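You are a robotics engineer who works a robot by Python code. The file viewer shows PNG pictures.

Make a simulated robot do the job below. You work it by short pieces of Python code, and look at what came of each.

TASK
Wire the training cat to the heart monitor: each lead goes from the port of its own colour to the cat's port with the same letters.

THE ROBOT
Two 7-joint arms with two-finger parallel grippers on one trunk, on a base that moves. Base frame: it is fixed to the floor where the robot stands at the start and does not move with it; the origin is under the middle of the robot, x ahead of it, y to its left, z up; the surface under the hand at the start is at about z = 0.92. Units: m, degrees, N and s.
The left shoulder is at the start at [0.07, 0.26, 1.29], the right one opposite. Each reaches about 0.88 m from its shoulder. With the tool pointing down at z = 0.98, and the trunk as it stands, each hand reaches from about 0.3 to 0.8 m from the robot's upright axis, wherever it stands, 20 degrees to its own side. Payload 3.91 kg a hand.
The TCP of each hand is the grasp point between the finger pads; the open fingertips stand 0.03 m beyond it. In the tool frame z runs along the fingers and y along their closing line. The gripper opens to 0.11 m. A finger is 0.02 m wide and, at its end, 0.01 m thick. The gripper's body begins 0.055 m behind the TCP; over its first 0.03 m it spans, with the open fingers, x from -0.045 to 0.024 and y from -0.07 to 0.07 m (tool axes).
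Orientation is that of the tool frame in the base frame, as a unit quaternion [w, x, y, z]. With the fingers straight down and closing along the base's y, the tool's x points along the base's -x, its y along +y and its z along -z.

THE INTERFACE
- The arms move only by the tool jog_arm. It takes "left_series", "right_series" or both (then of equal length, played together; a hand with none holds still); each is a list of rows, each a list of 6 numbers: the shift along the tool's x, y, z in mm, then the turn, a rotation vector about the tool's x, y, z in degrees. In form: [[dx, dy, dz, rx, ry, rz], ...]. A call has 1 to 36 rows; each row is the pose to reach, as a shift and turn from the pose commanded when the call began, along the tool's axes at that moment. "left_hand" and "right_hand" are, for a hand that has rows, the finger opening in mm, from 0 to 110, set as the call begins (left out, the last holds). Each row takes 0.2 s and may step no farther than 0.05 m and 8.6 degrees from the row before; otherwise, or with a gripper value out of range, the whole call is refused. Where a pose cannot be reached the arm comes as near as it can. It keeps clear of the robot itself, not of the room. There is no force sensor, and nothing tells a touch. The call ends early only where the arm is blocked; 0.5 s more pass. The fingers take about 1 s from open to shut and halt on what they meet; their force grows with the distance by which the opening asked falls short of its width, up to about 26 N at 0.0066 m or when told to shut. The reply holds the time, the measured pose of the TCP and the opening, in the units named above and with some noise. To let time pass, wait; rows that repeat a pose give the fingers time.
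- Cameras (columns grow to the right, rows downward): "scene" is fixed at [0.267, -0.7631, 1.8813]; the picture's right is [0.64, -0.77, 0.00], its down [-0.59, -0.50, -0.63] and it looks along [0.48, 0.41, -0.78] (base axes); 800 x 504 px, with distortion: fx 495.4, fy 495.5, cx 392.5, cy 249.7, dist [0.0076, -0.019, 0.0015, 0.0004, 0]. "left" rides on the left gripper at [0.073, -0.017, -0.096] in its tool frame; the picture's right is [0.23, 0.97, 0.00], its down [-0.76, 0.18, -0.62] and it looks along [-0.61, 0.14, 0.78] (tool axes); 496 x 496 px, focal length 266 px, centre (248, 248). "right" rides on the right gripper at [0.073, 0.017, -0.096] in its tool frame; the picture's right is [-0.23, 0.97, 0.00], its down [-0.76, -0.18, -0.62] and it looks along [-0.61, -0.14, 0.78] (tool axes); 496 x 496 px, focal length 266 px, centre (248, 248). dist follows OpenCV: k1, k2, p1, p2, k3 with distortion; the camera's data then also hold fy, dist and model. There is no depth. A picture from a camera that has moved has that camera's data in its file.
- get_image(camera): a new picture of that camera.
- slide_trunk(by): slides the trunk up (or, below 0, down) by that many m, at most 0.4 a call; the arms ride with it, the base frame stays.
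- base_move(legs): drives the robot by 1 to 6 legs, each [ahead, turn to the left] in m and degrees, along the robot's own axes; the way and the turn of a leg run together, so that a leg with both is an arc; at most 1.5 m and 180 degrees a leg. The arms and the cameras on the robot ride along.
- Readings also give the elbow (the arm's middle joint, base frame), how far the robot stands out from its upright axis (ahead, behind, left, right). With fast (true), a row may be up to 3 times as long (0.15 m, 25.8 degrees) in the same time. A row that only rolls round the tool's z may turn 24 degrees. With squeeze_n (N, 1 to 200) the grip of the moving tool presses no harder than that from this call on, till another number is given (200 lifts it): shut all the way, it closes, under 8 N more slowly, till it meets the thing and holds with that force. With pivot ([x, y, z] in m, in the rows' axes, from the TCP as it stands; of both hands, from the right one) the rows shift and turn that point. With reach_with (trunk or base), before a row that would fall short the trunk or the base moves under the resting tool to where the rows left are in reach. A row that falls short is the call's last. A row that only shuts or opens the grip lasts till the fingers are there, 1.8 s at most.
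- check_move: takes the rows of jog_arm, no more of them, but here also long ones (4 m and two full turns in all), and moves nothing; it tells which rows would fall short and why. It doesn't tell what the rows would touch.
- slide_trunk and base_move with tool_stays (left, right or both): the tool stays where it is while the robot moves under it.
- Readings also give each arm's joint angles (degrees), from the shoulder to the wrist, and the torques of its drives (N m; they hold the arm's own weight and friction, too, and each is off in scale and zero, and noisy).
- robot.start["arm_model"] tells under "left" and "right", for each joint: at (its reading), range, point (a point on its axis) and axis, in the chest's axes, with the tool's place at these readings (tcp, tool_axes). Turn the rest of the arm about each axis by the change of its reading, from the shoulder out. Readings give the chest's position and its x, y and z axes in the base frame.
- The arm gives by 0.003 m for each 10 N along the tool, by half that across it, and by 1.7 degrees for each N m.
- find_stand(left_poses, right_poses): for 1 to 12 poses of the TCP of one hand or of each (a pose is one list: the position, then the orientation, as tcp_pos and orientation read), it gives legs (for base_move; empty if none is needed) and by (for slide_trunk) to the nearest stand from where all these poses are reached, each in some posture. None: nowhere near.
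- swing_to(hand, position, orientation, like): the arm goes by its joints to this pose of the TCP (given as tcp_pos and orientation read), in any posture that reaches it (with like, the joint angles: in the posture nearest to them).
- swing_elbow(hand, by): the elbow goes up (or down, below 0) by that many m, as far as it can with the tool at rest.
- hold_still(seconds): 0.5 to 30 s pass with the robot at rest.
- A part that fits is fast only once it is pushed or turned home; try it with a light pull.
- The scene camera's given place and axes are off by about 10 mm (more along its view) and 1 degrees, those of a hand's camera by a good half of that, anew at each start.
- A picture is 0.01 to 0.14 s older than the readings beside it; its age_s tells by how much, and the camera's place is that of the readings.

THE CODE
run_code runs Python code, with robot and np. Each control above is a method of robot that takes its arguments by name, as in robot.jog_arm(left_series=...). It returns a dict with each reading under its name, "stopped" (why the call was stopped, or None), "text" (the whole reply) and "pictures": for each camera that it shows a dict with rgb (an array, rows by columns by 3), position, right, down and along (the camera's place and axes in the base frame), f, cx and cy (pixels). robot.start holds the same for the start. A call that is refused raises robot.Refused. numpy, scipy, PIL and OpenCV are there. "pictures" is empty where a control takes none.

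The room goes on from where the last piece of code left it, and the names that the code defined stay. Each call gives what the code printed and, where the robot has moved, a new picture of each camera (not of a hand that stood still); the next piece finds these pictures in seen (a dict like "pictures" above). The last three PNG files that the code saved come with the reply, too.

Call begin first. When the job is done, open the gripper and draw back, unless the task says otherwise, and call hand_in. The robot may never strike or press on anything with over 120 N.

Request:
begin()

```text
The code runs in /workdir/runs/start0.
time: 0.0
left_tcp_pos: [0.3795, 0.0779, 1.3076]
left_orientation: [0.0, 0.0, 1.0, 0.0]
left_gripper_width: 0.1099
left_joint angles: [144.3, 14.1, -102.4, 115.3, -65.8, 47.8, -164.0]
left_joint torques: [14.26, 3.82, 4.14, -6.15, 0.01, -0.13, 0.16]
left_elbow: [0.2932, 0.3242, 1.5903]
right_tcp_pos: [0.3885, -0.2962, 1.3465]
right_orientation: [0.001, 0.0, 1.0, 0.0]
right_gripper_width: 0.1099
right_joint angles: [-15.2, 146.7, 46.0, 117.0, -71.1, 53.9, 158.6]
right_joint torques: [10.29, 6.07, 4.59, -5.89, -0.13, -0.1, -0.02]
right_elbow: [0.1751, -0.4482, 1.6023]
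trunk travel left (down, up): [-0.8, 0.14]
robot x, y, heading: [0.0003, 0.0, -0.1]
stands out: [0.441, 0.284, 0.389, 0.529]
chest position: [0.0003, -0.0012, 1.2913]
chest axes: [[1.0, 0.0, -0.0001], [0.0, 1.0, 0.0001], [0.0001, -0.0001, 1.0]]
at 0 s; pictures: scene, right, left
```

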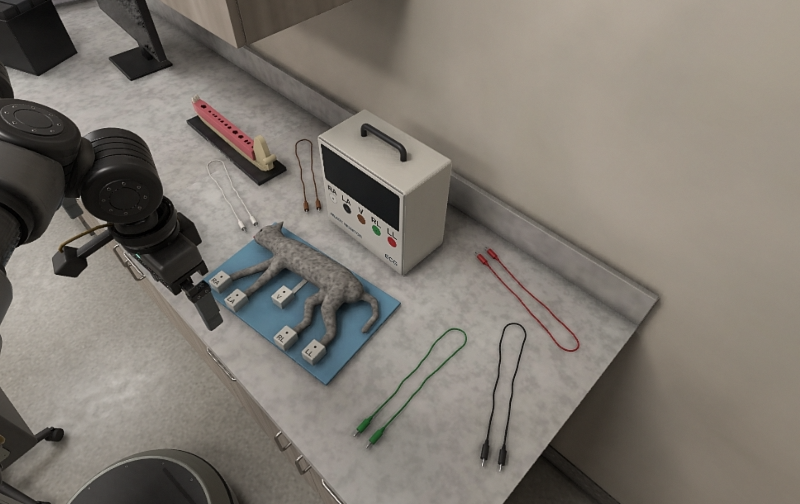

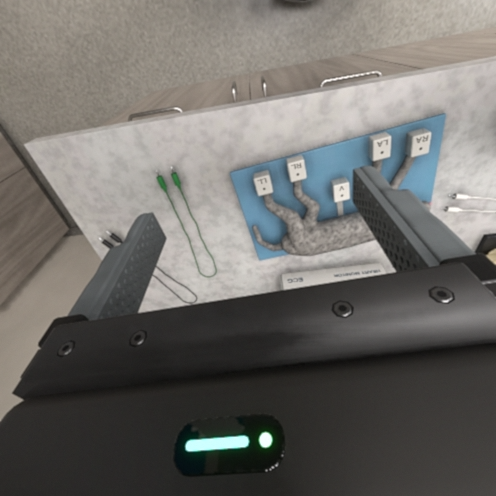

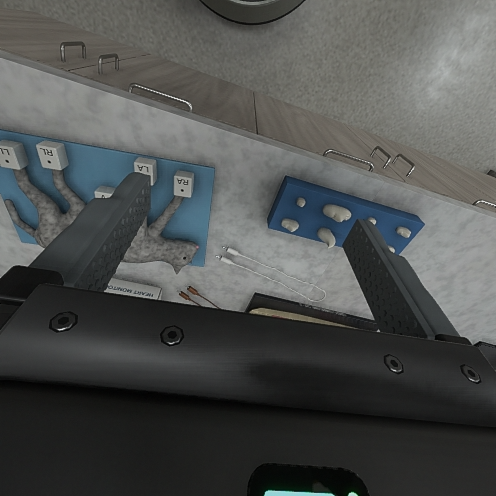

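```python
import json, os
from PIL import Image
print(os.getcwd())
s=robot.start
print(s.keys())
for k,v in s.items():
    if k not in('pictures','text'): print(k,v)
for c,p in s['pictures'].items():
    print(c,{k:v for k,v in p.items() if k!='rgb'})
def save(rgb,name,box=None,scale=1):
    im=Image.fromarray(np.asarray(rgb).astype(np.uint8))
    if box: im=im.crop(box)
    im=im.resize((int(im.width*scale),int(im.height*scale)),Image.LANCZOS)
    im.save(name)
sc=s['pictures']['scene']['rgb']
save(sc,'a.png',(180,90,480,390),4)
save(sc,'b.png',(330,220,630,504),4)
```

```text
/workdir/runs/start0
dict_keys(['stopped', 'text', 'time', 'left_tcp_pos', 'left_orientation', 'left_gripper_width', 'left_joint angles', 'left_joint torques', 'left_elbow', 'right_tcp_pos', 'right_orientation', 'right_gripper_width', 'right_joint angles', 'right_joint torques', 'right_elbow', 'trunk travel left (down, up)', 'robot x, y, heading', 'stands out', 'chest position', 'chest axes', 'pictures', 'arm_model'])
stopped None
time 0.0
left_tcp_pos [0.3795, 0.0779, 1.3076]
left_orientation [0.0, 0.0, 1.0, 0.0]
left_gripper_width 0.1099
left_joint angles [144.3, 14.1, -102.4, 115.3, -65.8, 47.8, -164.0]
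left_joint torques [14.26, 3.82, 4.14, -6.15, 0.01, -0.13, 0.16]
left_elbow [0.2932, 0.3242, 1.5903]
right_tcp_pos [0.3885, -0.2962, 1.3465]
right_orientation [0.001, 0.0, 1.0, 0.0]
right_gripper_width 0.1099
right_joint angles [-15.2, 146.7, 46.0, 117.0, -71.1, 53.9, 158.6]
right_joint torques [10.29, 6.07, 4.59, -5.89, -0.13, -0.1, -0.02]
right_elbow [0.1751, -0.4482, 1.6023]
trunk travel left (down, up) [-0.8, 0.14]
robot x, y, heading [0.0003, 0.0, -0.1]
stands out [0.441, 0.284, 0.389, 0.529]
chest position [0.0003, -0.0012, 1.2913]
chest axes [[1.0, 0.0, -0.0001], [0.0, 1.0, 0.0001], [0.0001, -0.0001, 1.0]]
arm_model {'left': {'at': [144.26, 14.07, -102.38, 115.27, -65.81, 47.79, -164.01], 'range': [[-66.0, 170.0], [-23.0, 147.0], [-147.0, 147.0], [2.0, 144.0], [-84.0, 84.0], [-115.0, 115.0], [-172.0, 172.0]], 'point': [[0.0698, 0.1879, 0.0001], [0.0698, 0.2603, 0.0001], [0.1341, 0.2879, 0.0894], [0.2939, 0.3229, 0.3001], [0.3234, 0.0943, 0.2592], [0.3786, 0.0784, 0.2072], [0.3787, 0.0784, 0.1522]], 'axis': [[0.0, -1.0, 0.0001], [-0.8117, 0.0001, 0.584], [-0.5665, -0.2432, -0.7874], [0.7624, 0.2079, -0.6128], [-0.6458, 0.1846, -0.7409], [0.2751, 0.9614, -0.0003], [-0.0001, 0.0003, 1.0]], 'slides': [False, False, False, False, False, False, False], 'tcp': [0.3787, 0.0784, 0.0172], 'tool_axes': [[-1.0, -0.0004, -0.0001], [-0.0004, 1.0, -0.0003], [0.0001, -0.0003, -1.0]]}, 'right': {'at': [-15.23, 146.68, 46.03, 117.02, -71.15, 53.91, 158.57], 'range': [[-66.0, 170.0], [-23.0, 147.0], [-147.0, 147.0], [2.0, 144.0], [-84.0, 84.0], [-115.0, 115.0], [-172.0, 172.0]], 'point': [[0.0698, -0.1877, 0.0001], [0.0698, -0.26, 0.0001], [0.0947, -0.3224, 0.0916], [0.1768, -0.4492, 0.3114], [0.3306, -0.2737, 0.2927], [0.389, -0.2966, 0.2471], [0.3891, -0.2966, 0.1921]], 'axis': [[0.0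, -1.0, 0.0001], [-0.9649, 0.0, 0.2625], [0.2194, -0.5493, 0.8063], [-0.5943, 0.5802, 0.5569], [0.5469, -0.2162, 0.8088], [0.366, 0.9306, 0.0012], [0.0016, 0.0007, -1.0]], 'slides': [False, False, False, False, False, False, False], 'tcp': [0.3893, -0.2965, 0.0571], 'tool_axes': [[-1.0, 0.0007, -0.0016], [0.0007, 1.0, 0.0007], [0.0016, 0.0007, -1.0]]}}
scene {'position': array([ 0.267 , -0.7631,  1.8813]), 'right': array([ 0.6423, -0.7665,  0.    ]), 'down': array([-0.5941, -0.4978, -0.6318]), 'along': array([ 0.4843,  0.4058, -0.7751]), 'f': 495.4, 'cx': 392.5, 'cy': 249.7, 'fy': 495.5, 'dist': array([ 0.0076, -0.019 ,  0.0015,  0.0004,  0.    ]), 'model': 'radial', 'age_s': 0.045}
right {'position': array([ 0.3178, -0.28  ,  1.4423]), 'right': array([2.274e-01, 9.738e-01, 5.000e-04]), 'down': array([ 0.7605, -0.1779,  0.6245]), 'along': array([ 0.6083, -0.1416, -0.781 ]), 'f': 266.3, 'cx': 248.0, 'cy': 248.0, 'age_s': 0.045}
left {'position': array([0.3067, 0.0606, 1.401 ]), 'right': array([-0.2268,  0.974 ,  0.0017]), 'down': array([0.7617, 0.1763, 0.6236]), 'along': array([ 0.607 ,  0.1427, -0.7817]), 'f': 266.3, 'cx': 248.0, 'cy': 248.0, 'age_s': 0.036}
at 0 s; pictures: a.png, b.png
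```

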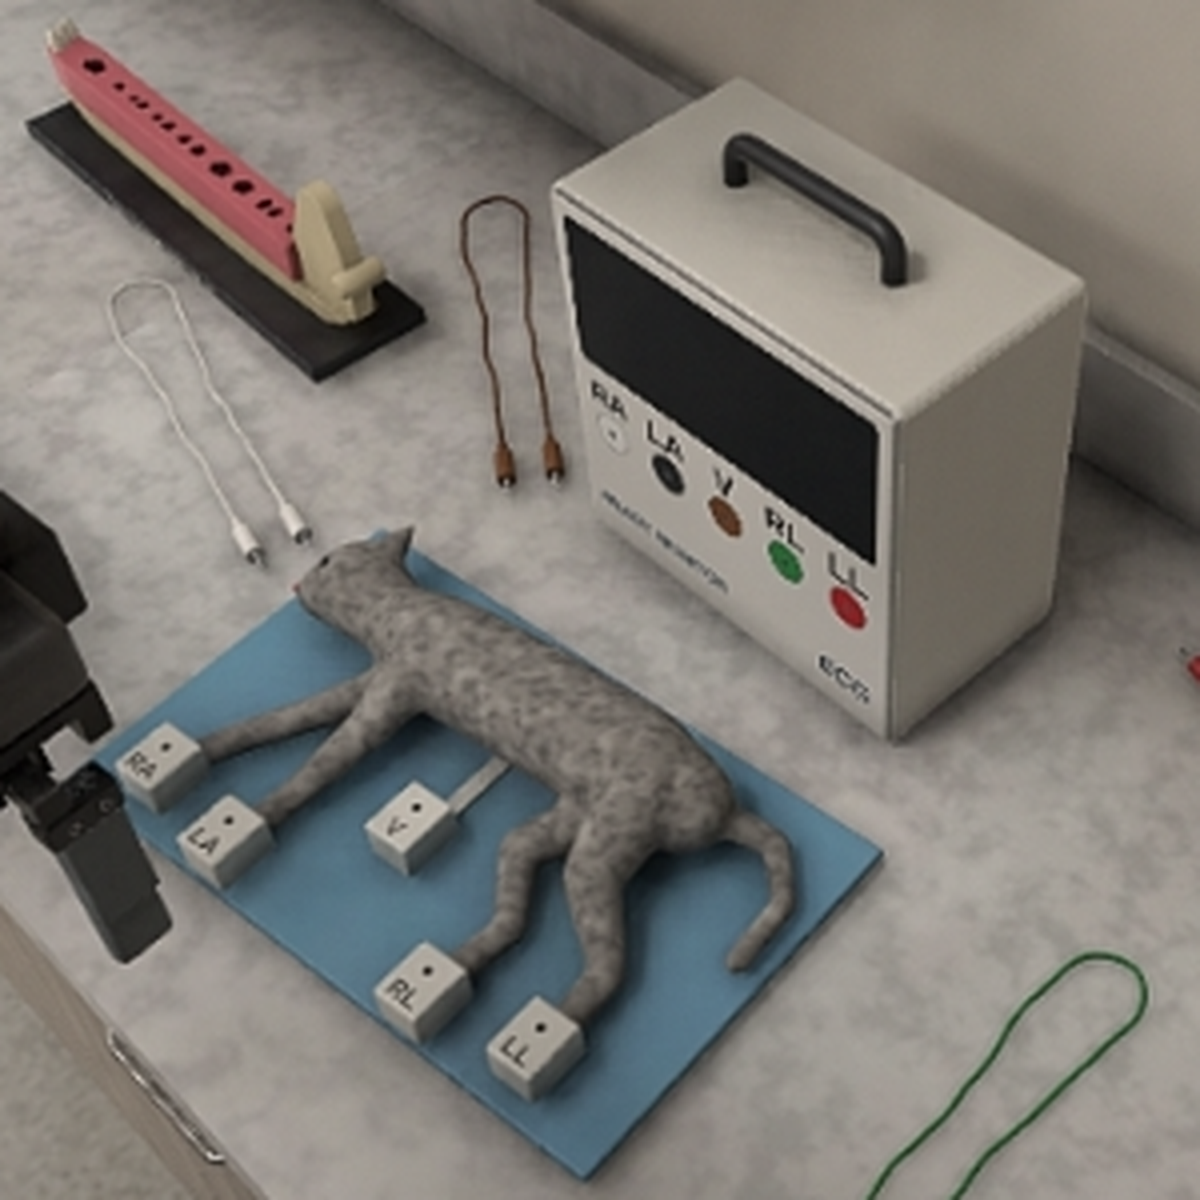

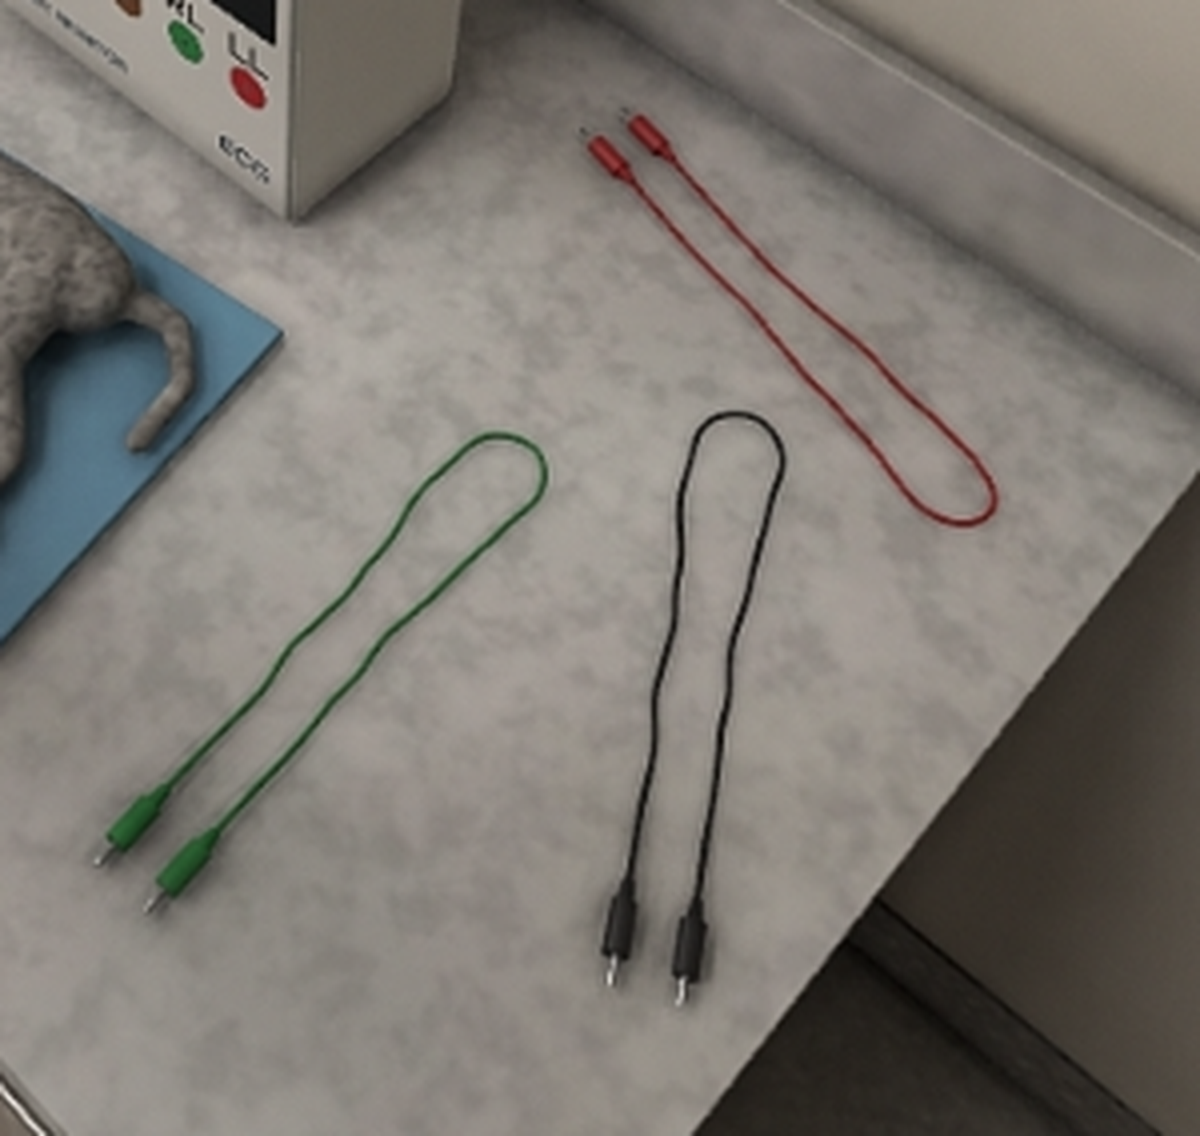

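```python
import cv2, time
from scipy.spatial.transform import Rotation as Rot
np.set_printoptions(precision=4,suppress=True,linewidth=160)
def camR(p): return np.array([p['right'],p['down'],p['along']]).T
def Kd(p):
    K=np.array([[p['f'],0,p['cx']],[0,p.get('fy',p['f']),p['cy']],[0,0,1.]])
    d=np.array(p.get('dist',np.zeros(5)),float)
    return K,d
def ray(p,u,v):
    K,d=Kd(p)
    x=cv2.undistortPoints(np.array([[[u,v]]],float),K,d)[0,0]
    r=camR(p)@np.array([x[0],x[1],1]); return np.array(p['position']),r/np.linalg.norm(r)
def onz(p,u,v,z):
    o,r=ray(p,u,v); return o+r*(z-o[2])/r[2]
def proj(p,X):
    K,d=Kd(p); X=np.atleast_2d(X)
    Xc=(X-np.array(p['position']))@camR(p)
    uv,_=cv2.projectPoints(Xc.astype(float),np.zeros(3),np.zeros(3),K,d)
    return uv[:,0,:].squeeze()
def tri(rays):
    A=np.zeros((3,3));b=np.zeros(3)
    for o,r in rays:
        M=np.eye(3)-np.outer(r,r);A+=M;b+=M@o
    X=np.linalg.solve(A,b)
    return X,[float(np.linalg.norm((np.eye(3)-np.outer(r,r))@(X-o))) for o,r in rays]
P0=s['pictures']; S=P0['scene']
A=lambda u,v:(180+u/4,90+v/4); B=lambda u,v:(330+u/4,220+v/4)
for n,uv,z in [('catRA',A(166,747),.955),('catLA',A(229,820),.955),('catV',A(416,807),.955),('catRL',A(427,970),.955),('catLL',A(540,1027),.955),
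  ('mon front right bottom',A(893,742),.92),('mon back right',A(1053,610),.92),('mon front left bottom',A(597,530),.92),
  ('white1',A(245,540),.927),('white2',A(293,520),.927),('whiteloop',A(140,282),.92),('brown1',A(505,465),.927),('brown2',A(553,458),.927),('brownloop',A(497,198),.92),
  ('green1',B(130,825),.927),('green2',B(183,868),.927),('greenloop',B(520,440),.92),('black1',B(618,930),.927),('black2',B(688,950),.927),('blackloop',B(740,412),.92),
  ('red1',B(607,155),.927),('red2',B(648,133),.927),('redloop',B(980,520),.92),('matcorner',A(585,1178),.92),('matcorner',A(882,853),.92),('matcorner',A(378,530),.92),('matcorner',A(85,760),.92),
  ('counter corner back',(640,325),.92),('counter right',(505,503),.92),('counter front',(345,500),.92),('counter front',(150,280),.92),('jawbase',A(318,380),.92),('jawbase',A(425,320),.92),('jawbase',A(25,130),.92)]:
    print(n,onz(S,*uv,z))
save(P0['right']['rgb'],'a.png',(80,100,496,320),3)
save(P0['left']['rgb'],'b.png',(0,110,440,340),3)
```

```text
catRA [ 0.5306 -0.0271  0.955 ]
catLA [ 0.5216 -0.0951  0.955 ]
catV [ 0.5949 -0.169   0.955 ]
catRL [ 0.528  -0.2516  0.955 ]
catLL [ 0.5429 -0.3217  0.955 ]
mon front right bottom [ 0.823  -0.3309  0.92  ]
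mon back right [ 0.9683 -0.3432  0.92  ]
mon front left bottom [ 0.8317 -0.0736  0.92  ]
white1 [0.675 0.09  0.927]
white2 [0.7064 0.0799 0.927 ]
whiteloop [0.7921 0.3567 0.92  ]
brown1 [0.83   0.0099 0.927 ]
brown2 [ 0.8553 -0.01    0.927 ]
brownloop [1.0277 0.2266 0.92  ]
green1 [ 0.4906 -0.5004  0.927 ]
green2 [ 0.4916 -0.5333  0.927 ]
greenloop [ 0.7881 -0.5211  0.92  ]
black1 [ 0.6003 -0.7071  0.927 ]
black2 [ 0.6136 -0.7368  0.927 ]
blackloop [ 0.8816 -0.6048  0.92  ]
red1 [ 0.9817 -0.4492  0.927 ]
red2 [ 1.0125 -0.459   0.927 ]
redloop [ 0.9066 -0.7381  0.92  ]
matcorner [ 0.5078 -0.3843  0.92  ]
matcorner [ 0.7577 -0.3759  0.92  ]
matcorner [0.7396 0.0364 0.92  ]
matcorner [0.5036 0.0301 0.92  ]
counter corner back [ 1.0561 -0.8203  0.92  ]
counter right [ 0.5535 -0.7819  0.92  ]
counter front [ 0.3756 -0.5622  0.92  ]
counter front [0.4252 0.1239 0.92  ]
jawbase [0.8077 0.1762 0.92  ]
jawbase [0.8982 0.1654 0.92  ]
jawbase [0.8468 0.5756 0.92  ]
at 0 s; pictures: a.png, b.png
```

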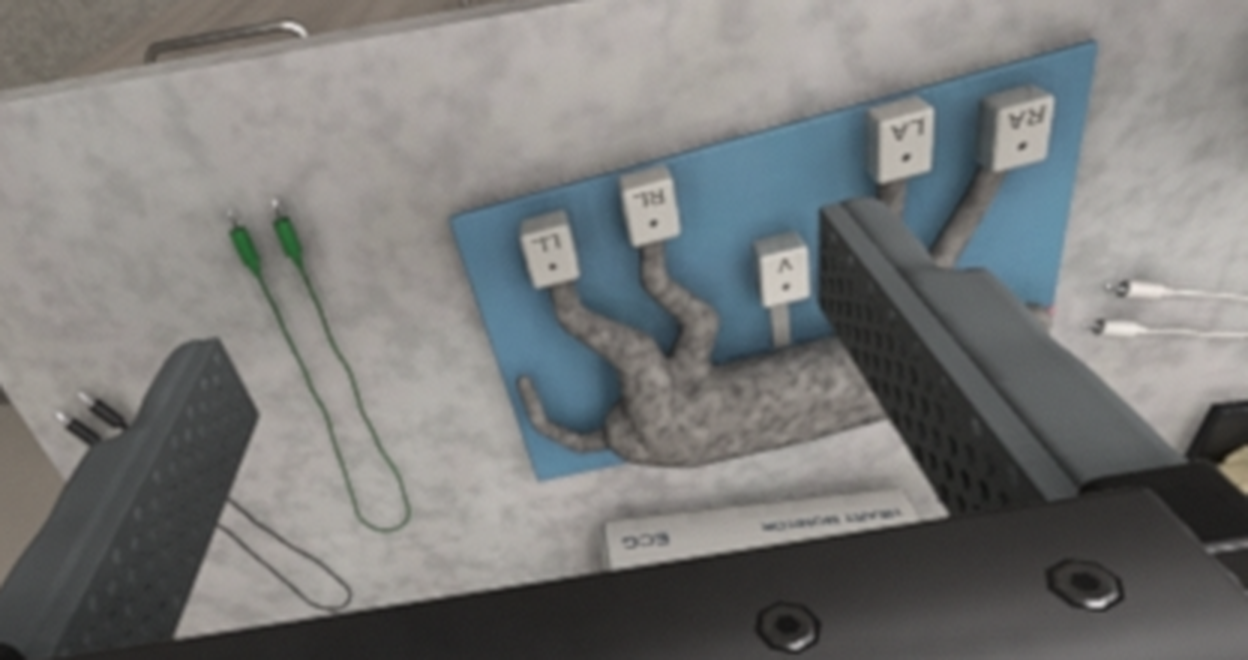

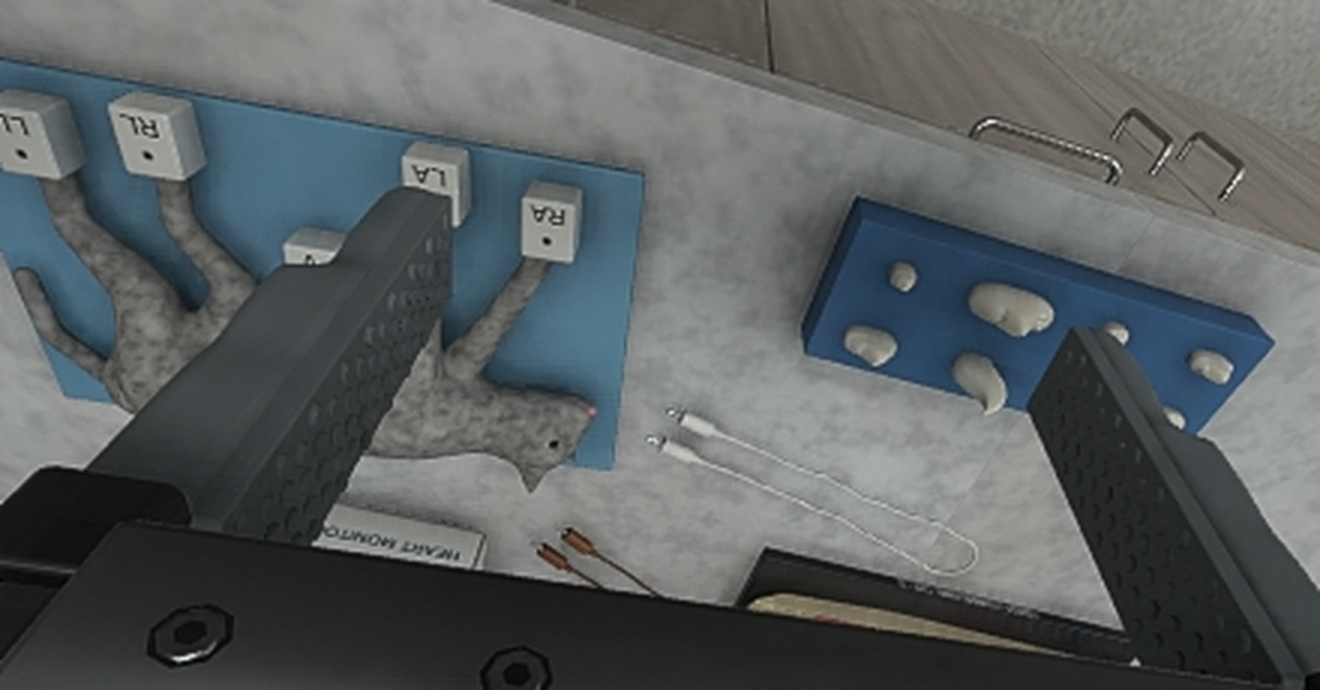

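```python
AM=s['arm_model']
def q2R(q): return Rot.from_quat([q[1],q[2],q[3],q[0]]).as_matrix()
def R2q(R):
    q=Rot.from_matrix(R).as_quat(); return [float(q[3]),float(q[0]),float(q[1]),float(q[2])]
def rv(v): return Rot.from_rotvec(np.radians(v)).as_matrix()
def fk(h,q,full=False):
    m=AM[h];R=np.eye(3);t=np.zeros(3);pts=[];axs=[]
    for i in range(7):
        a=np.array(m['axis'][i]);a=a/np.linalg.norm(a);p=np.array(m['point'][i])
        pts.append(R@p+t);axs.append(R@a)
        Ri=Rot.from_rotvec(a*np.radians(q[i]-m['at'][i])).as_matrix()
        t=t+R@(p-Ri@p);R=R@Ri
    T=R@np.array(m['tcp'])+t;RT=R@np.array(m['tool_axes']).T
    return (T,RT,np.array(pts),np.array(axs)) if full else (T,RT)
for h in('left','right'):
    T,RT,pts,axs=fk(h,AM[h]['at'],True);print(h,np.linalg.norm(np.diff(pts,axis=0),axis=1),np.linalg.norm(pts[3]-pts[1]),np.linalg.norm(pts[5]-pts[3]),np.linalg.norm(T-pts[5]))
rs=[]
for i in range(6):
    t0=time.time();r=robot.hold_still(seconds=0.5);rs.append(r)
    print(r['time'],time.time()-t0,r['right_tcp_pos'],r['right_orientation'],r['left_tcp_pos'],r['left_orientation'],r['robot x, y, heading'],r['chest position'])
print(r['text'])
g=robot.get_image(camera='right');print(g.keys());print(g['text']);print({k:v for k,v in g['pictures']['right'].items() if k!='rgb'})
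```

```text
left [0.0724 0.1134 0.2667 0.2341 0.0775 0.055 ] 0.37965717430334434 0.27492680844181056 0.19000002631578766
right [0.0723 0.1135 0.2667 0.2341 0.0776 0.055 ] 0.3796752954828639 0.2691655438573073 0.1900002631577125
0.5 0.30218505859375 [0.3885, -0.2962, 1.3464] [0.001, 0.0, 1.0, 0.0] [0.3795, 0.0779, 1.3077] [0.0, 0.0, 1.0, 0.0] [0.0003, 0.0, -0.1] [0.0003, -0.0012, 1.2913]
1.0 0.23123812675476074 [0.3885, -0.2962, 1.3464] [0.001, 0.0, 1.0, 0.0] [0.3795, 0.0779, 1.3077] [0.0, 0.0, 1.0, 0.0] [0.0003, 0.0, -0.1] [0.0003, -0.0012, 1.2913]
1.5 0.25589752197265625 [0.3885, -0.2962, 1.3465] [0.001, 0.0, 1.0, 0.0] [0.3795, 0.0779, 1.3076] [0.0, 0.0, 1.0, 0.0] [0.0003, 0.0, -0.1] [0.0003, -0.0012, 1.2913]
2.0 0.24188923835754395 [0.3885, -0.2962, 1.3465] [0.001, 0.0, 1.0, 0.0] [0.3795, 0.0779, 1.3076] [0.0, 0.0, 1.0, 0.0] [0.0003, 0.0, -0.1] [0.0003, -0.0012, 1.2913]
2.5 0.257249116897583 [0.3885, -0.2962, 1.3465] [0.001, 0.0, 1.0, 0.0] [0.3795, 0.0779, 1.3076] [0.0, 0.0, 1.0, 0.0] [0.0003, 0.0, -0.1] [0.0003, -0.0012, 1.2913]
3.1 0.22681784629821777 [0.3885, -0.2962, 1.3465] [0.001, 0.0, 1.0, 0.0] [0.3795, 0.0779, 1.3077] [0.0, 0.0, 1.0, 0.0] [0.0003, 0.0, -0.1] [0.0003, -0.0012, 1.2913]
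time: 3.1
left_tcp_pos: [0.3795, 0.0779, 1.3077]
left_orientation: [0.0, 0.0, 1.0, 0.0]
left_gripper_width: 0.1099
left_joint angles: [144.3, 14.1, -102.4, 115.3, -65.8, 47.8, -164.0]
left_joint torques: [14.23, 3.66, 4.0, -5.98, 0.01, -0.14, 0.13]
left_elbow: [0.2932, 0.3242, 1.5903]
right_tcp_pos: [0.3885, -0.2962, 1.3465]
right_orientation: [0.001, 0.0, 1.0, 0.0]
right_gripper_width: 0.1099
right_joint angles: [-15.2, 146.7, 46.0, 117.0, -71.1, 53.9, 158.6]
right_joint torques: [10.19, 6.26, 4.4, -6.01, -0.17, -0.13, -0.02]
right_elbow: [0.1751, -0.4482, 1.6023]
trunk travel left (down, up): [-0.8, 0.14]
robot x, y, heading: [0.0003, 0.0, -0.1]
stands out: [0.441, 0.284, 0.389, 0.529]
chest position: [0.0003, -0.0012, 1.2913]
chest axes: [[1.0, 0.0, -0.0001], [0.0, 1.0, 0.0001], [0.0001, -0.0001, 1.0]]
dict_keys(['stopped', 'text', 'taken', 'pictures'])
taken
{'position': array([ 0.3178, -0.28  ,  1.4423]), 'right': array([0.2274, 0.9738, 0.0005]), 'down': array([ 0.7605, -0.1779,  0.6245]), 'along': array([ 0.6083, -0.1416, -0.781 ]), 'f': 266.3, 'cx': 248.0, 'cy': 248.0, 'age_s': 0.038}
at 3 s; pictures: scene
```

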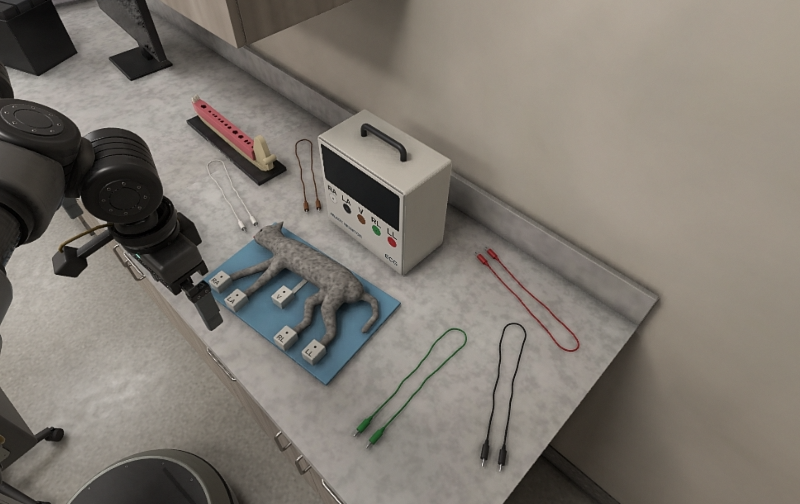

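```python
from scipy.optimize import least_squares
ST={'r':rs[-1]}
def upd(r):
    if 'right_tcp_pos' in r: ST['r']=r
    return r
def pose(h):
    r=ST['r'];return np.array(r[h+'_tcp_pos']),q2R(r[h+'_orientation'])
def joints(h): return np.array(ST['r'][h+'_joint angles'])
def ori(az,t,roll=0):
    a,t=np.radians([az,t])
    z=np.array([np.sin(t)*np.cos(a),np.sin(t)*np.sin(a),-np.cos(t)]);x=np.array([-np.cos(t)*np.cos(a),-np.cos(t)*np.sin(a),-np.sin(t)])
    return np.array([x,np.cross(z,x),z]).T@rv([0,0,roll])
def interp(p0,R0,way,step=.03,astep=7):
    out=[];pa,Ra=p0,R0
    for pb,Rb in way:
        pb=np.array(pb,float)
        w=Rot.from_matrix(Ra.T@Rb).as_rotvec()
        n=max(1,int(np.ceil(max(np.linalg.norm(pb-pa)/step,np.degrees(np.linalg.norm(w))/astep))))
        for i in range(1,n+1): out.append((pa+(pb-pa)*i/n,Ra@Rot.from_rotvec(w*i/n).as_matrix()))
        pa,Ra=pb,Rb
    return out
def torows(p0,R0,ps): return [[float(x) for x in np.r_[R0.T@(p-p0)*1000,np.degrees(Rot.from_matrix(R0.T@R).as_rotvec())]] for p,R in ps]
def chk(h,way):
    p0,R0=pose(h)
    r=robot.check_move(**{h+'_series':torows(p0,R0,[(np.array(p,float),R) for p,R in way])});return r['text']
def status(h=None):
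    r=ST['r']
    for k in([h] if h else['left','right']):
        p,R=pose(k);print(k,p,'z',R[:,2].round(3),'x',R[:,0].round(3),'w',r[k+'_gripper_width'],'q',r[k+'_joint angles'],'el',r[k+'_elbow'])
def go(h,way,grip=None,step=.03,astep=7,quiet=False,**kw):
    if isinstance(way,tuple): way=[way]
    p0,R0=pose(h);ps=interp(p0,R0,way,step,astep)
    while ps:
        p0,R0=pose(h);n=min(len(ps),24 if len(ps)>36 else 36)
        while n>1 and max(np.linalg.norm(Rot.from_matrix(R0.T@R).as_rotvec()) for p,R in ps[:n])>2.9: n-=1
        a={h+'_series':torows(p0,R0,ps[:n])}
        if grip is not None:a[h+'_hand']=grip
        r=upd(robot.jog_arm(**a,**kw));ps=ps[n:]
        if r['stopped']:
            print('STOPPED',r['stopped']);status(h);return False
    p,R=pose(h);e=p-np.array(way[-1][0]);ea=np.degrees(Rot.from_matrix(R@way[-1][1].T).as_rotvec())
    if not quiet or np.linalg.norm(e)>.003: print(h,'err mm',(e*1000).round(1),'deg',ea.round(2),'q',joints(h),'w',r[h+'_gripper_width'])
    return True
SH=[]
def snap(c,tag=''):
    p=dict(robot.get_image(camera=c)['pictures'][c]);p['cam']=c;p['tag']=tag;p['st']={k:v for k,v in ST['r'].items() if k not in('pictures','text')};p['i']=len(SH);SH.append(p);return p
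def chest():
    r=ST['r'];return np.array(r['chest position']),np.array(r['chest axes']).T
def ik(h,p,R,q0,c=None,w=0.002):
    cp,cR=c if c is not None else chest()
    pt=cR.T@(np.array(p)-cp);Rt=cR.T@R;rg=np.array(AM[h]['range'])
    q0=np.clip(q0,rg[:,0]+1.1,rg[:,1]-1.1)
    def f(q):
        T,RT=fk(h,q);return np.r_[(T-pt)*1000,Rot.from_matrix(RT@Rt.T).as_rotvec()*200,w*(q-q0)]
    o=least_squares(f,q0,bounds=(rg[:,0]+1,rg[:,1]-1),max_nfev=60)
    return o.x,np.linalg.norm(o.fun[:6])
for h,way in [('right',[([.5,-.3,1.12],ori(0,0))]),('right',[([.62,-.25,1.12],ori(0,40))]),('right',[([.79,-.25,1.02],ori(0,45))]),('right',[([.53,-.25,1.0],ori(-90,-45))]),('right',[([.53,-.25,1.1],ori(-90,0)),([.53,-.25,1.0],ori(-170,-45))]),
   ('right',[([.5,-.4,1.1],ori(-90,0)),([.49,-.5,.95],ori(-175,45))]),('right',[([.5,-.4,1.1],ori(90,0)),([.49,-.5,.95],ori(175,45))]),('left',[([.68,.09,.95],ori(-110,45))]),('left',[([.84,.0,.95],ori(-125,45))])]:
    print(h,way[-1][0],chk(h,way))
```

```text
right [0.5, -0.3, 1.12] every row is in reach
right [0.62, -0.25, 1.12] every row is in reach
right [0.79, -0.25, 1.02] right hand would fall short: row 1 (row 1: joint 1, 2 at its end (1 is at the shoulder); short by 0.172 m and 14.0 degrees; another posture of the arm reaches the last pose; with reach_with the robot looks for a place from which the rows are in reach)
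right [0.53, -0.25, 1.0] right hand would fall short: row 1 (row 1: joint 5, 7 at its end (1 is at the shoulder); short by 0.315 m and 82.0 degrees; another posture of the arm reaches the last pose; with reach_with the robot looks for a place from which the rows are in reach)
right [0.53, -0.25, 1.0] right hand would fall short: row 1, 2 (row 1: joint 5, 7 at its end (1 is at the shoulder); short by 0.249 m and 78.0 degrees; another posture of the arm reaches the last pose; with reach_with the robot looks for a place from which the rows are in reach)
right [0.49, -0.5, 0.95] right hand would fall short: row 1, 2 (row 1: joint 5, 7 at its end (1 is at the shoulder); short by 0.238 m and 74.0 degrees; another posture of the arm reaches the last pose; with reach_with the robot looks for a place from which the rows are in reach)
right [0.49, -0.5, 0.95] right hand would fall short: row 2 (row 2: joint 1, 2 at its end (1 is at the shoulder); short by 0.083 m and 45.0 degrees; the last pose is in reach with the trunk moved by -0.05 m; with reach_with the robot looks for a place from which the rows are in reach)
left [0.68, 0.09, 0.95] left hand would fall short: row 1 (row 1: joint 3, 7 at its end (1 is at the shoulder); short by 0.391 m and 97.0 degrees; another posture of the arm reaches the last pose; with reach_with the robot looks for a place from which the rows are in reach)
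left [0.84, 0.0, 0.95] left hand would fall short: row 1 (row 1: joint 3, 7 at its end (1 is at the shoulder); short by 0.503 m and 111.0 degrees; no clear posture reaches the last pose from here; it does with the base 0.3 m ahead and 0.0 to the left; with reach_with the robot looks for a place from which the rows are in reach)
at 3 s; pictures: scene
```

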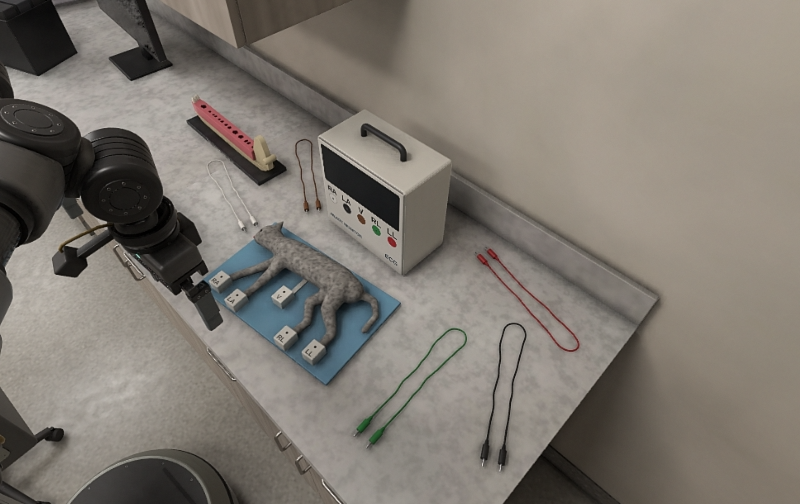

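```python
def _rod(a,th):
    K=np.array([[0,-a[2],a[1]],[a[2],0,-a[0]],[-a[1],a[0],0]]);return np.eye(3)+np.sin(th)*K+(1-np.cos(th))*K@K
AX={h:[np.array(a)/np.linalg.norm(a) for a in AM[h]['axis']] for h in AM};PT={h:np.array(AM[h]['point']) for h in AM};RG=np.array(AM['left']['range'])
def fk(h,q,full=False):
    m=AM[h];R=np.eye(3);t=np.zeros(3);pts=[];axs=[]
    for i in range(7):
        a=AX[h][i];p=PT[h][i]
        pts.append(R@p+t);axs.append(R@a)
        Ri=_rod(a,np.radians(q[i]-m['at'][i]))
        t=t+R@(p-Ri@p);R=R@Ri
    T=R@np.array(m['tcp'])+t;RT=R@np.array(m['tool_axes']).T
    return (T,RT,np.array(pts),np.array(axs)) if full else (T,RT)
def ik(h,p,R,q0,c=None,it=80,cen=0.0):
    cp,cR=c if c is not None else chest()
    pt=cR.T@(np.array(p)-cp);Rt=cR.T@R;q=np.array(q0,float)
    lo,hi=RG[:,0]+1,RG[:,1]-1
    for k in range(it):
        T,RT,pts,axs=fk(h,q,True)
        e=np.r_[pt-T,0.2*cv2.Rodrigues(Rt@RT.T)[0].ravel()]
        if np.linalg.norm(e)<2e-4 and (cen==0 or k>it-15):break
        J=np.vstack([np.cross(axs,T-pts).T,0.2*axs.T])
        free=np.ones(7)
        for _ in range(2):
            Jf=J*free;Jp=Jf.T@np.linalg.inv(Jf@Jf.T+2e-4*np.eye(6));dq=np.degrees(Jp@e)
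            if cen and k<it-15:
                g=np.exp(-(q-lo)/15)-np.exp(-(hi-q)/15);dq+=cen*(np.eye(7)-Jp@Jf)@(g*free)
            bad=((q<=lo)&(dq<0))|((q>=hi)&(dq>0))
            if not bad.any():break
            free[bad]=0
        dq*=min(1,20/max(1e-9,abs(dq).max()));q=np.clip(q+dq,lo,hi)
    return q,np.linalg.norm(e)*1000
rng=np.random.default_rng(0)
def marg(q): return min((q-RG[:,0]).min(),(RG[:,1]-q).min())
def sols(h,p,R,c=None,n=24):
    out=[]
    cp,cR=c if c is not None else chest()
    for i in range(n):
        q,e=ik(h,p,R,rng.uniform(RG[:,0],RG[:,1]),c,cen=15)
        if e<1 and not any(abs(q-o[0]).max()<40 for o in out): out.append((q,marg(q),cp+cR@fk(h,q,True)[2][3]))
    return sorted(out,key=lambda o:-o[1])
def show(h,p,R,name='',c=None,n=24):
    print(h,name,p)
    for q,m,el in sols(h,p,R,c,n)[:4]: print('    ',q.round(0),'m',round(m),'el',el.round(2))
C=(np.array([0.05,0,1.29]),np.eye(3))
t0=time.time()
show('right',[.79,-.25,1.02],ori(0,45),'mon A',C)
show('right',[.79,-.25,1.02],ori(0,45,180),'mon B',C)
show('right',[.53,-.25,1.0],ori(180,-45),'cat A from front',C)
show('right',[.53,-.25,1.0],ori(-90,-45),'cat A from right',C)
show('right',[.53,-.25,1.0],ori(0,-45),'cat A from behind',C)
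show('right',[.53,-.25,1.0],ori(0,45),'cat B from front',C)
show('right',[.49,-.5,.95],ori(180,45),'green A',C)
show('right',[.49,-.5,.95],ori(0,-45),'green B',C)
show('right',[.49,-.5,.95],ori(0,0),'green vert',C)
show('right',[.49,-.5,.95],ori(180,0),'green vert',C)
print(time.time()-t0)
```

```text
right mon A [0.79, -0.25, 1.02]
     [ 74.  33. -75.  79. -52. -42. 115.] m 32 el [ 0.44 -0.44  1.2 ]
     [ 40.   7.  -5.  83. -27. -76.  32.] m 30 el [ 0.39 -0.3   1.02]
     [ 39.  -3.  -1.  84.  13. -78. -12.] m 20 el [ 0.38 -0.24  1.01]
     [ 107.  -22.  144.   84.   24.  -20. -152.] m 1 el [ 0.47 -0.14  1.37]
right mon B [0.79, -0.25, 1.02]
     [ 87.  32. -99.  81. -45. -33. -52.] m 39 el [ 0.46 -0.43  1.27]
     [ 41.  -9.   3.  82.  36. -75. 141.] m 14 el [ 0.39 -0.2   1.03]
     [107. -22. 144.  84.  24. -20.  28.] m 1 el [ 0.47 -0.14  1.37]
right cat A from front [0.53, -0.25, 1.0]
     [  33.   44.  -68.  137.   53.  -94. -159.] m 7 el [ 0.29 -0.5   1.05]
     [ 103.   25. -136.  138.  -70.  -63.   24.] m 6 el [ 0.47 -0.4   1.35]
right cat A from right [0.53, -0.25, 1.0]
     [  81.   60.  -97.  107.  -44.   22. -129.] m 37 el [ 0.33 -0.57  1.25]
     [108.   4. 145. 103.  77.  13. -94.] m 2 el [ 0.49 -0.31  1.38]
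     [ -65.  138.   18.  108.    7.   26. -114.] m 1 el [ 0.39 -0.51  1.38]
right cat A from behind [0.53, -0.25, 1.0]
     [  99.    7. -146.   66.  -82.   66.  125.] m 1 el [ 0.5  -0.29  1.33]
right cat B from front [0.53, -0.25, 1.0]
     [ 16.  33. -41. 137.  35. -95.  16.] m 7 el [ 0.23 -0.45  0.98]
     [ 102.   25. -135.  138.  -71.  -62. -156.] m 6 el [ 0.47 -0.4   1.34]
right green A [0.49, -0.5, 0.95]
     [ 93.  13. 138.  62.  58.  68.  16.] m 9 el [ 0.48 -0.36  1.29]
right green B [0.49, -0.5, 0.95]
     [  91.   14.  134.   58.   70.   66. -155.] m 13 el [ 0.48 -0.37  1.28]
right green vert [0.49, -0.5, 0.95]
     [  98.   67. -119.  102.  -69.   -1.  124.] m 15 el [ 0.29 -0.6   1.3 ]
     [107.   7. 132. 104.  44.   7. 162.] m 10 el [ 0.48 -0.33  1.38]
     [-58. 128.  15. 105. -38.   8. 134.] m 8 el [ 0.34 -0.55  1.39]
right green vert [0.49, -0.5, 0.95]
     [102.   3. 124. 104.  54.   4. -14.] m 23 el [ 0.49 -0.31  1.35]
     [  99.   67. -119.  102.  -69.   -1.  -56.] m 15 el [ 0.29 -0.6   1.3 ]
     [-58. 129.  13. 105. -37.   8. -46.] m 8 el [ 0.34 -0.55  1.4 ]
9.926891326904297
at 3 s; pictures: none, as the robot has not moved
```

```python
def swing(h,p,R,like=None):
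    a=dict(hand=h,position=[float(x) for x in p],orientation=R2q(R))
    if like is not None:a['like']=[float(x) for x in like]
    try: r=upd(robot.swing_to(**a))
    except robot.Refused as e:
        print('REFUSED',e);return False
    if r['stopped']:print('STOPPED',r['stopped'])
    status(h);return not r['stopped']
show('right',[.52,-.3,1.2],ori(0,20))
show('left',[.52,.12,1.2],ori(0,20))
q,e=ik('right',[.52,-.3,1.2],ori(0,20),[98,67,-119,102,-69,-1,124],cen=15);print(q,e)
swing('right',[.52,-.3,1.2],ori(0,20),q)
p=snap('right','survey');save(p['rgb'],'a.png',(0,0,496,330),2.5)
```

```text
right  [0.52, -0.3, 1.2]
     [ 133.   42. -121.  119.  -69.    8.  164.] m 8 el [ 0.3  -0.49  1.49]
     [-41. 141.  50. 120. -62.   9. 165.] m 6 el [ 0.29 -0.48  1.51]
left  [0.52, 0.12, 1.2]
     [ 138.   11. -128.  115.  -51.   13. -171.] m 1 el [0.33 0.31 1.56]
[ 133.4416   41.9001 -120.6742  119.2711  -69.0595    8.1273  164.2   ] 0.004912720477904708
right [ 0.5206 -0.3005  1.2004] z [ 0.341  0.002 -0.94 ] x [-0.94  -0.002 -0.341] w 0.1099 q [134.5, 41.7, -122.1, 119.2, -68.0, 8.5, 163.8] el [0.2939, -0.4927, 1.4858]
at 9 s; pictures: scene, right, a.png
```

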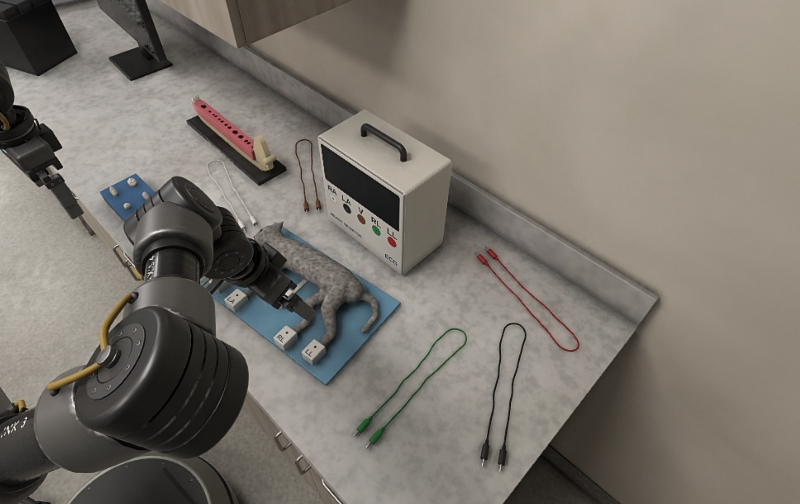

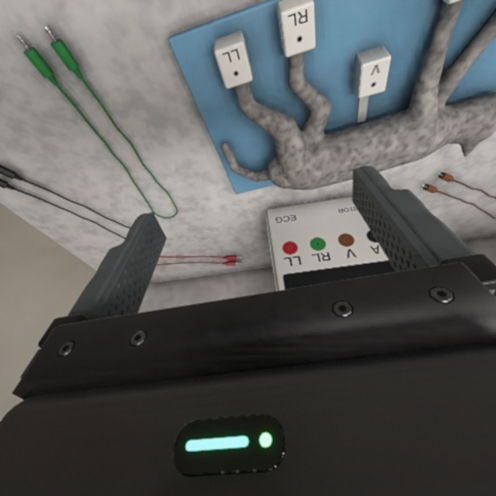

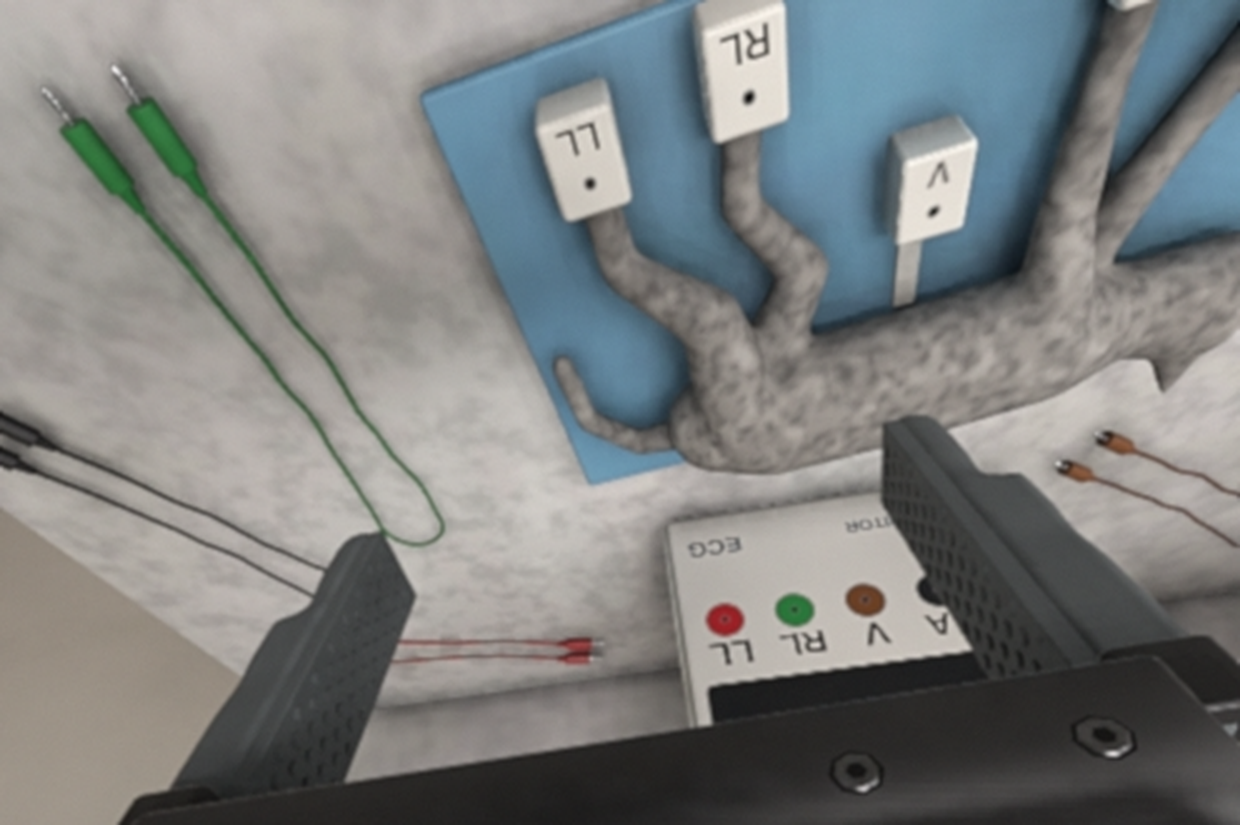

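```python
def sim(h,way,c=None,q0=None):
    p0,R0=pose(h);q=joints(h) if q0 is None else q0;mm=999;me=0
    for p,R in interp(p0,R0,way,.03,10):
        q,e=ik(h,p,R,q,c,it=25,cen=5);mm=min(mm,marg(q));me=max(me,e)
    return q.round(0),round(mm),round(me,1)
views=[([.52,-.25,1.12],ori(0,0)),([.50,-.13,1.10],ori(25,0)),([.52,-.22,1.08],ori(60,0)),([.52,-.2,1.10],ori(100,0)),([.56,-.2,1.10],ori(140,0)),([.58,-.2,1.10],ori(180,0))]
print(sim('right',views));print(chk('right',views))
def sheet(ps,name,box=(0,0,496,330),sc=1,cols=3):
    ims=[Image.fromarray(p['rgb']).crop(box) for p in ps];w,h=ims[0].size;w=int(w*sc);h=int(h*sc)
    o=Image.new('RGB',(w*min(cols,len(ims)),h*((len(ims)+cols-1)//cols)))
    for i,im in enumerate(ims):o.paste(im.resize((w,h),Image.LANCZOS),(w*(i%cols),h*(i//cols)))
    o.save(name)
n0=len(SH)
for v in views:
    if not go('right',v):break
    snap('right','survey')
sheet(SH[n0:],'a.png')
```

```text
(array([ 117.,   18., -127.,   89.,  -63.,   26.,  -21.]), 8, np.float64(0.0))
every row is in reach
right err mm [-0.1  0.5 -0.2] deg [-0.23 -0.23 -0.23] q [ 121.9   29.7 -123.5  106.4  -66.9   21.5  163.1] w 0.1099
right err mm [-1.2 -0.2 -0.7] deg [0.04 0.36 0.18] q [ 118.7   15.3 -119.4  106.8  -61.8   20.9  154.2] w 0.1099
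right err mm [ 1.5 -1.9  1.6] deg [ 0.07 -0.36  0.16] q [ 118.8   25.3 -126.6  106.4  -60.4   18.2  107.4] w 0.1099
right err mm [-0.2  2.6 -0.5] deg [-0.34  0.13 -0.02] q [ 120.1   22.4 -124.6  105.7  -61.8   21.    70. ] w 0.1099
right err mm [-0.6  0.  -0.1] deg [ 0.29  0.14 -0.13] q [ 118.3   20.1 -126.1   95.3  -61.9   24.3   22.9] w 0.1099
right err mm [-0.1  0.4 -0.9] deg [ 0.11 -0.   -0.23] q [ 117.1   18.5 -126.2   89.6  -63.    25.8  -20.7] w 0.1099
at 18 s; pictures: scene, right, a.png
```

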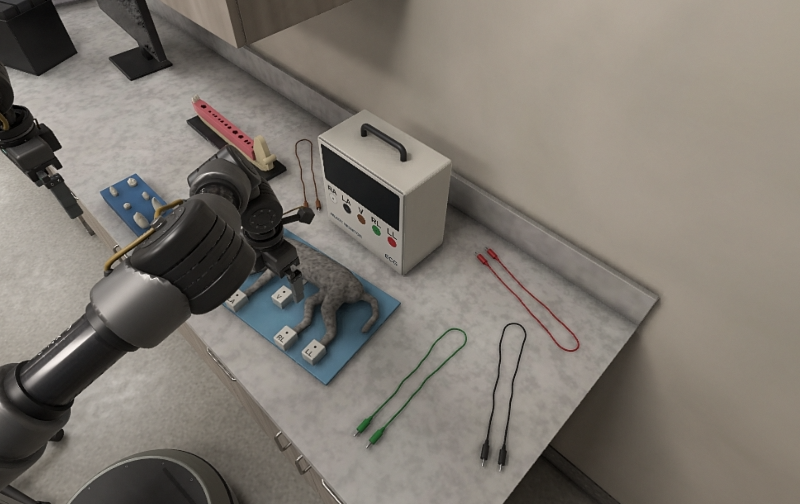

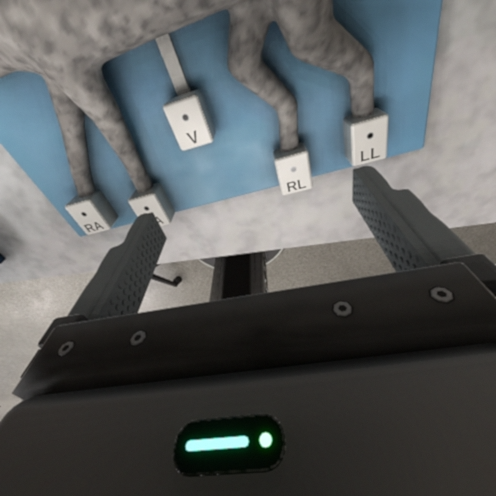

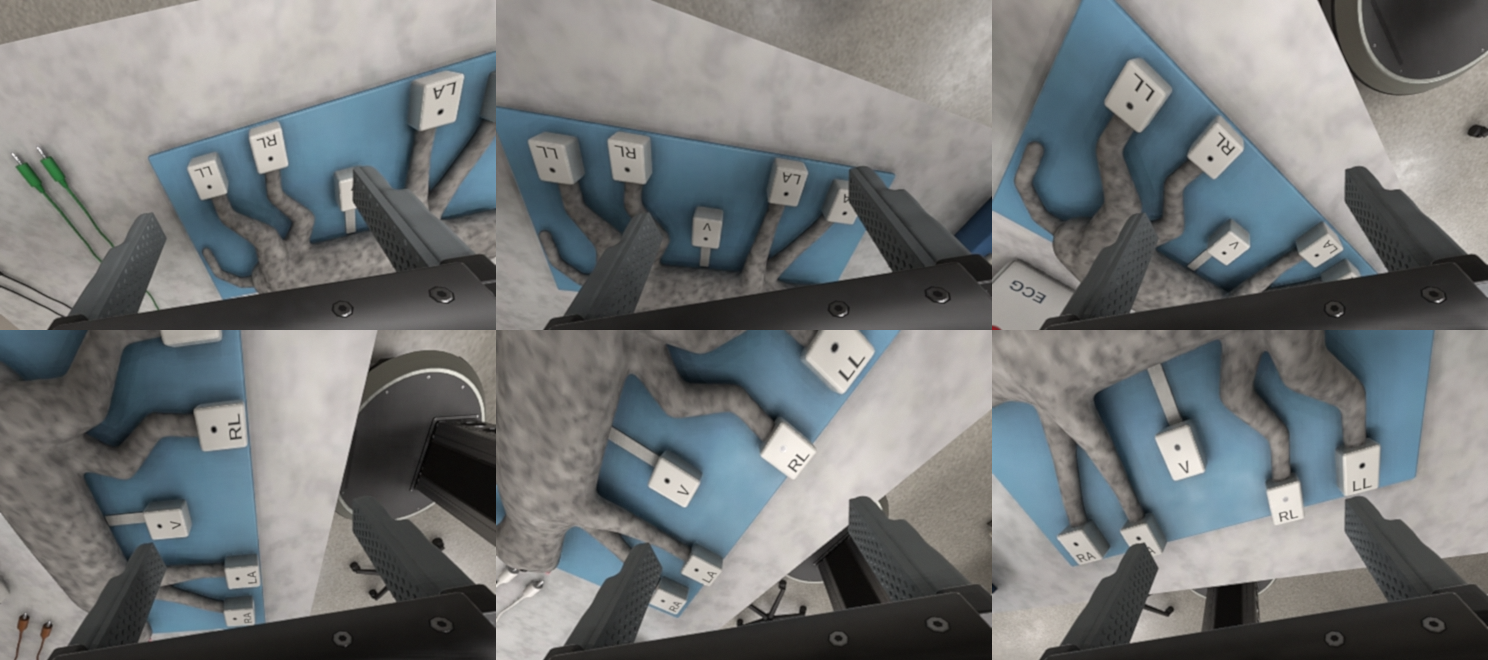

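```python
def B(az,t): return ori(az,t,180)
def settle(t=.5): return upd(robot.hold_still(seconds=t))
views=[([.62,-.2,1.12],B(0,30)),([.68,-.2,1.10],B(0,60)),([.72,-.14,1.07],B(15,65)),([.73,-.28,1.07],B(30,65)),([.74,-.25,1.05],B(0,60)),([.76,-.2,1.05],B(0,50))]
print(sim('right',views));print(chk('right',views))
n0=len(SH)
for v in views:
    if not go('right',v):break
    settle();p=snap('right','survey')
    T,R=pose('right');print('  settled',(T-v[0])*1000,'mount',R.T@(p['position']-T),Rot.from_matrix(R.T@camR(p)).as_rotvec(degrees=True))
sheet(SH[n0:],'a.png')
```

```text
(array([ 83.,  27., -89.,  78., -47., -41., -56.]), 22, np.float64(0.0))
every row is in reach
right err mm [ 0.8 -0.9  1.6] deg [-0.17 -0.27  0.19] q [ 119.2   24.  -124.5  105.3  -56.1   -9.7  -11.6] w 0.1099
  settled [0.  0.7 0.3] mount [ 0.0731  0.0186 -0.0948] [-27.3392 -34.5312  98.7286]
right err mm [-0.4 -0.1  0.5] deg [ 0.06 -0.   -0.1 ] q [ 107.    27.3 -123.3  106.2  -43.3  -50.1  -21.1] w 0.1099
  settled [-0.6 -2.3 -0.8] mount [ 0.0733  0.0147 -0.0952] [-27.3438 -34.549   98.7345]
right err mm [2.9 0.4 2.8] deg [-0.15 -0.16  0.01] q [  97.6   26.7 -123.6   95.6  -10.1  -44.   -56.7] w 0.1099
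  settled [1.5 0.3 2.2] mount [ 0.0723  0.0164 -0.0942] [-27.4923 -34.5442  98.8468]
right err mm [-0.3  2.4 -1.3] deg [-0.01  0.18 -0.29] q [  94.2   46.4 -122.1   88.3    2.8   -9.4  -81.2] w 0.1099
  settled [-0.3  1.1 -1.6] mount [ 0.0735  0.0169 -0.0959] [-27.4974 -34.5075  98.8923]
right err mm [-0.4 -0.6  0.2] deg [ 0.1  -0.36  0.06] q [  93.5   34.6 -115.6   91.4  -24.1  -44.7  -50.7] w 0.1099
  settled [-1.8 -0.4 -1.1] mount [ 0.0731  0.016  -0.0938] [-27.4712 -34.458   98.7114]
right err mm [ 1.2 -0.8  1.6] deg [-0.15  0.31  0.31] q [  93.9   24.2 -108.9   78.7  -42.2  -32.9  -43.2] w 0.1099
  settled [ 1.3 -0.5  1.6] mount [ 0.0723  0.0152 -0.0945] [-27.4605 -34.4995  98.8515]
at 30 s; pictures: scene, right, a.png
```

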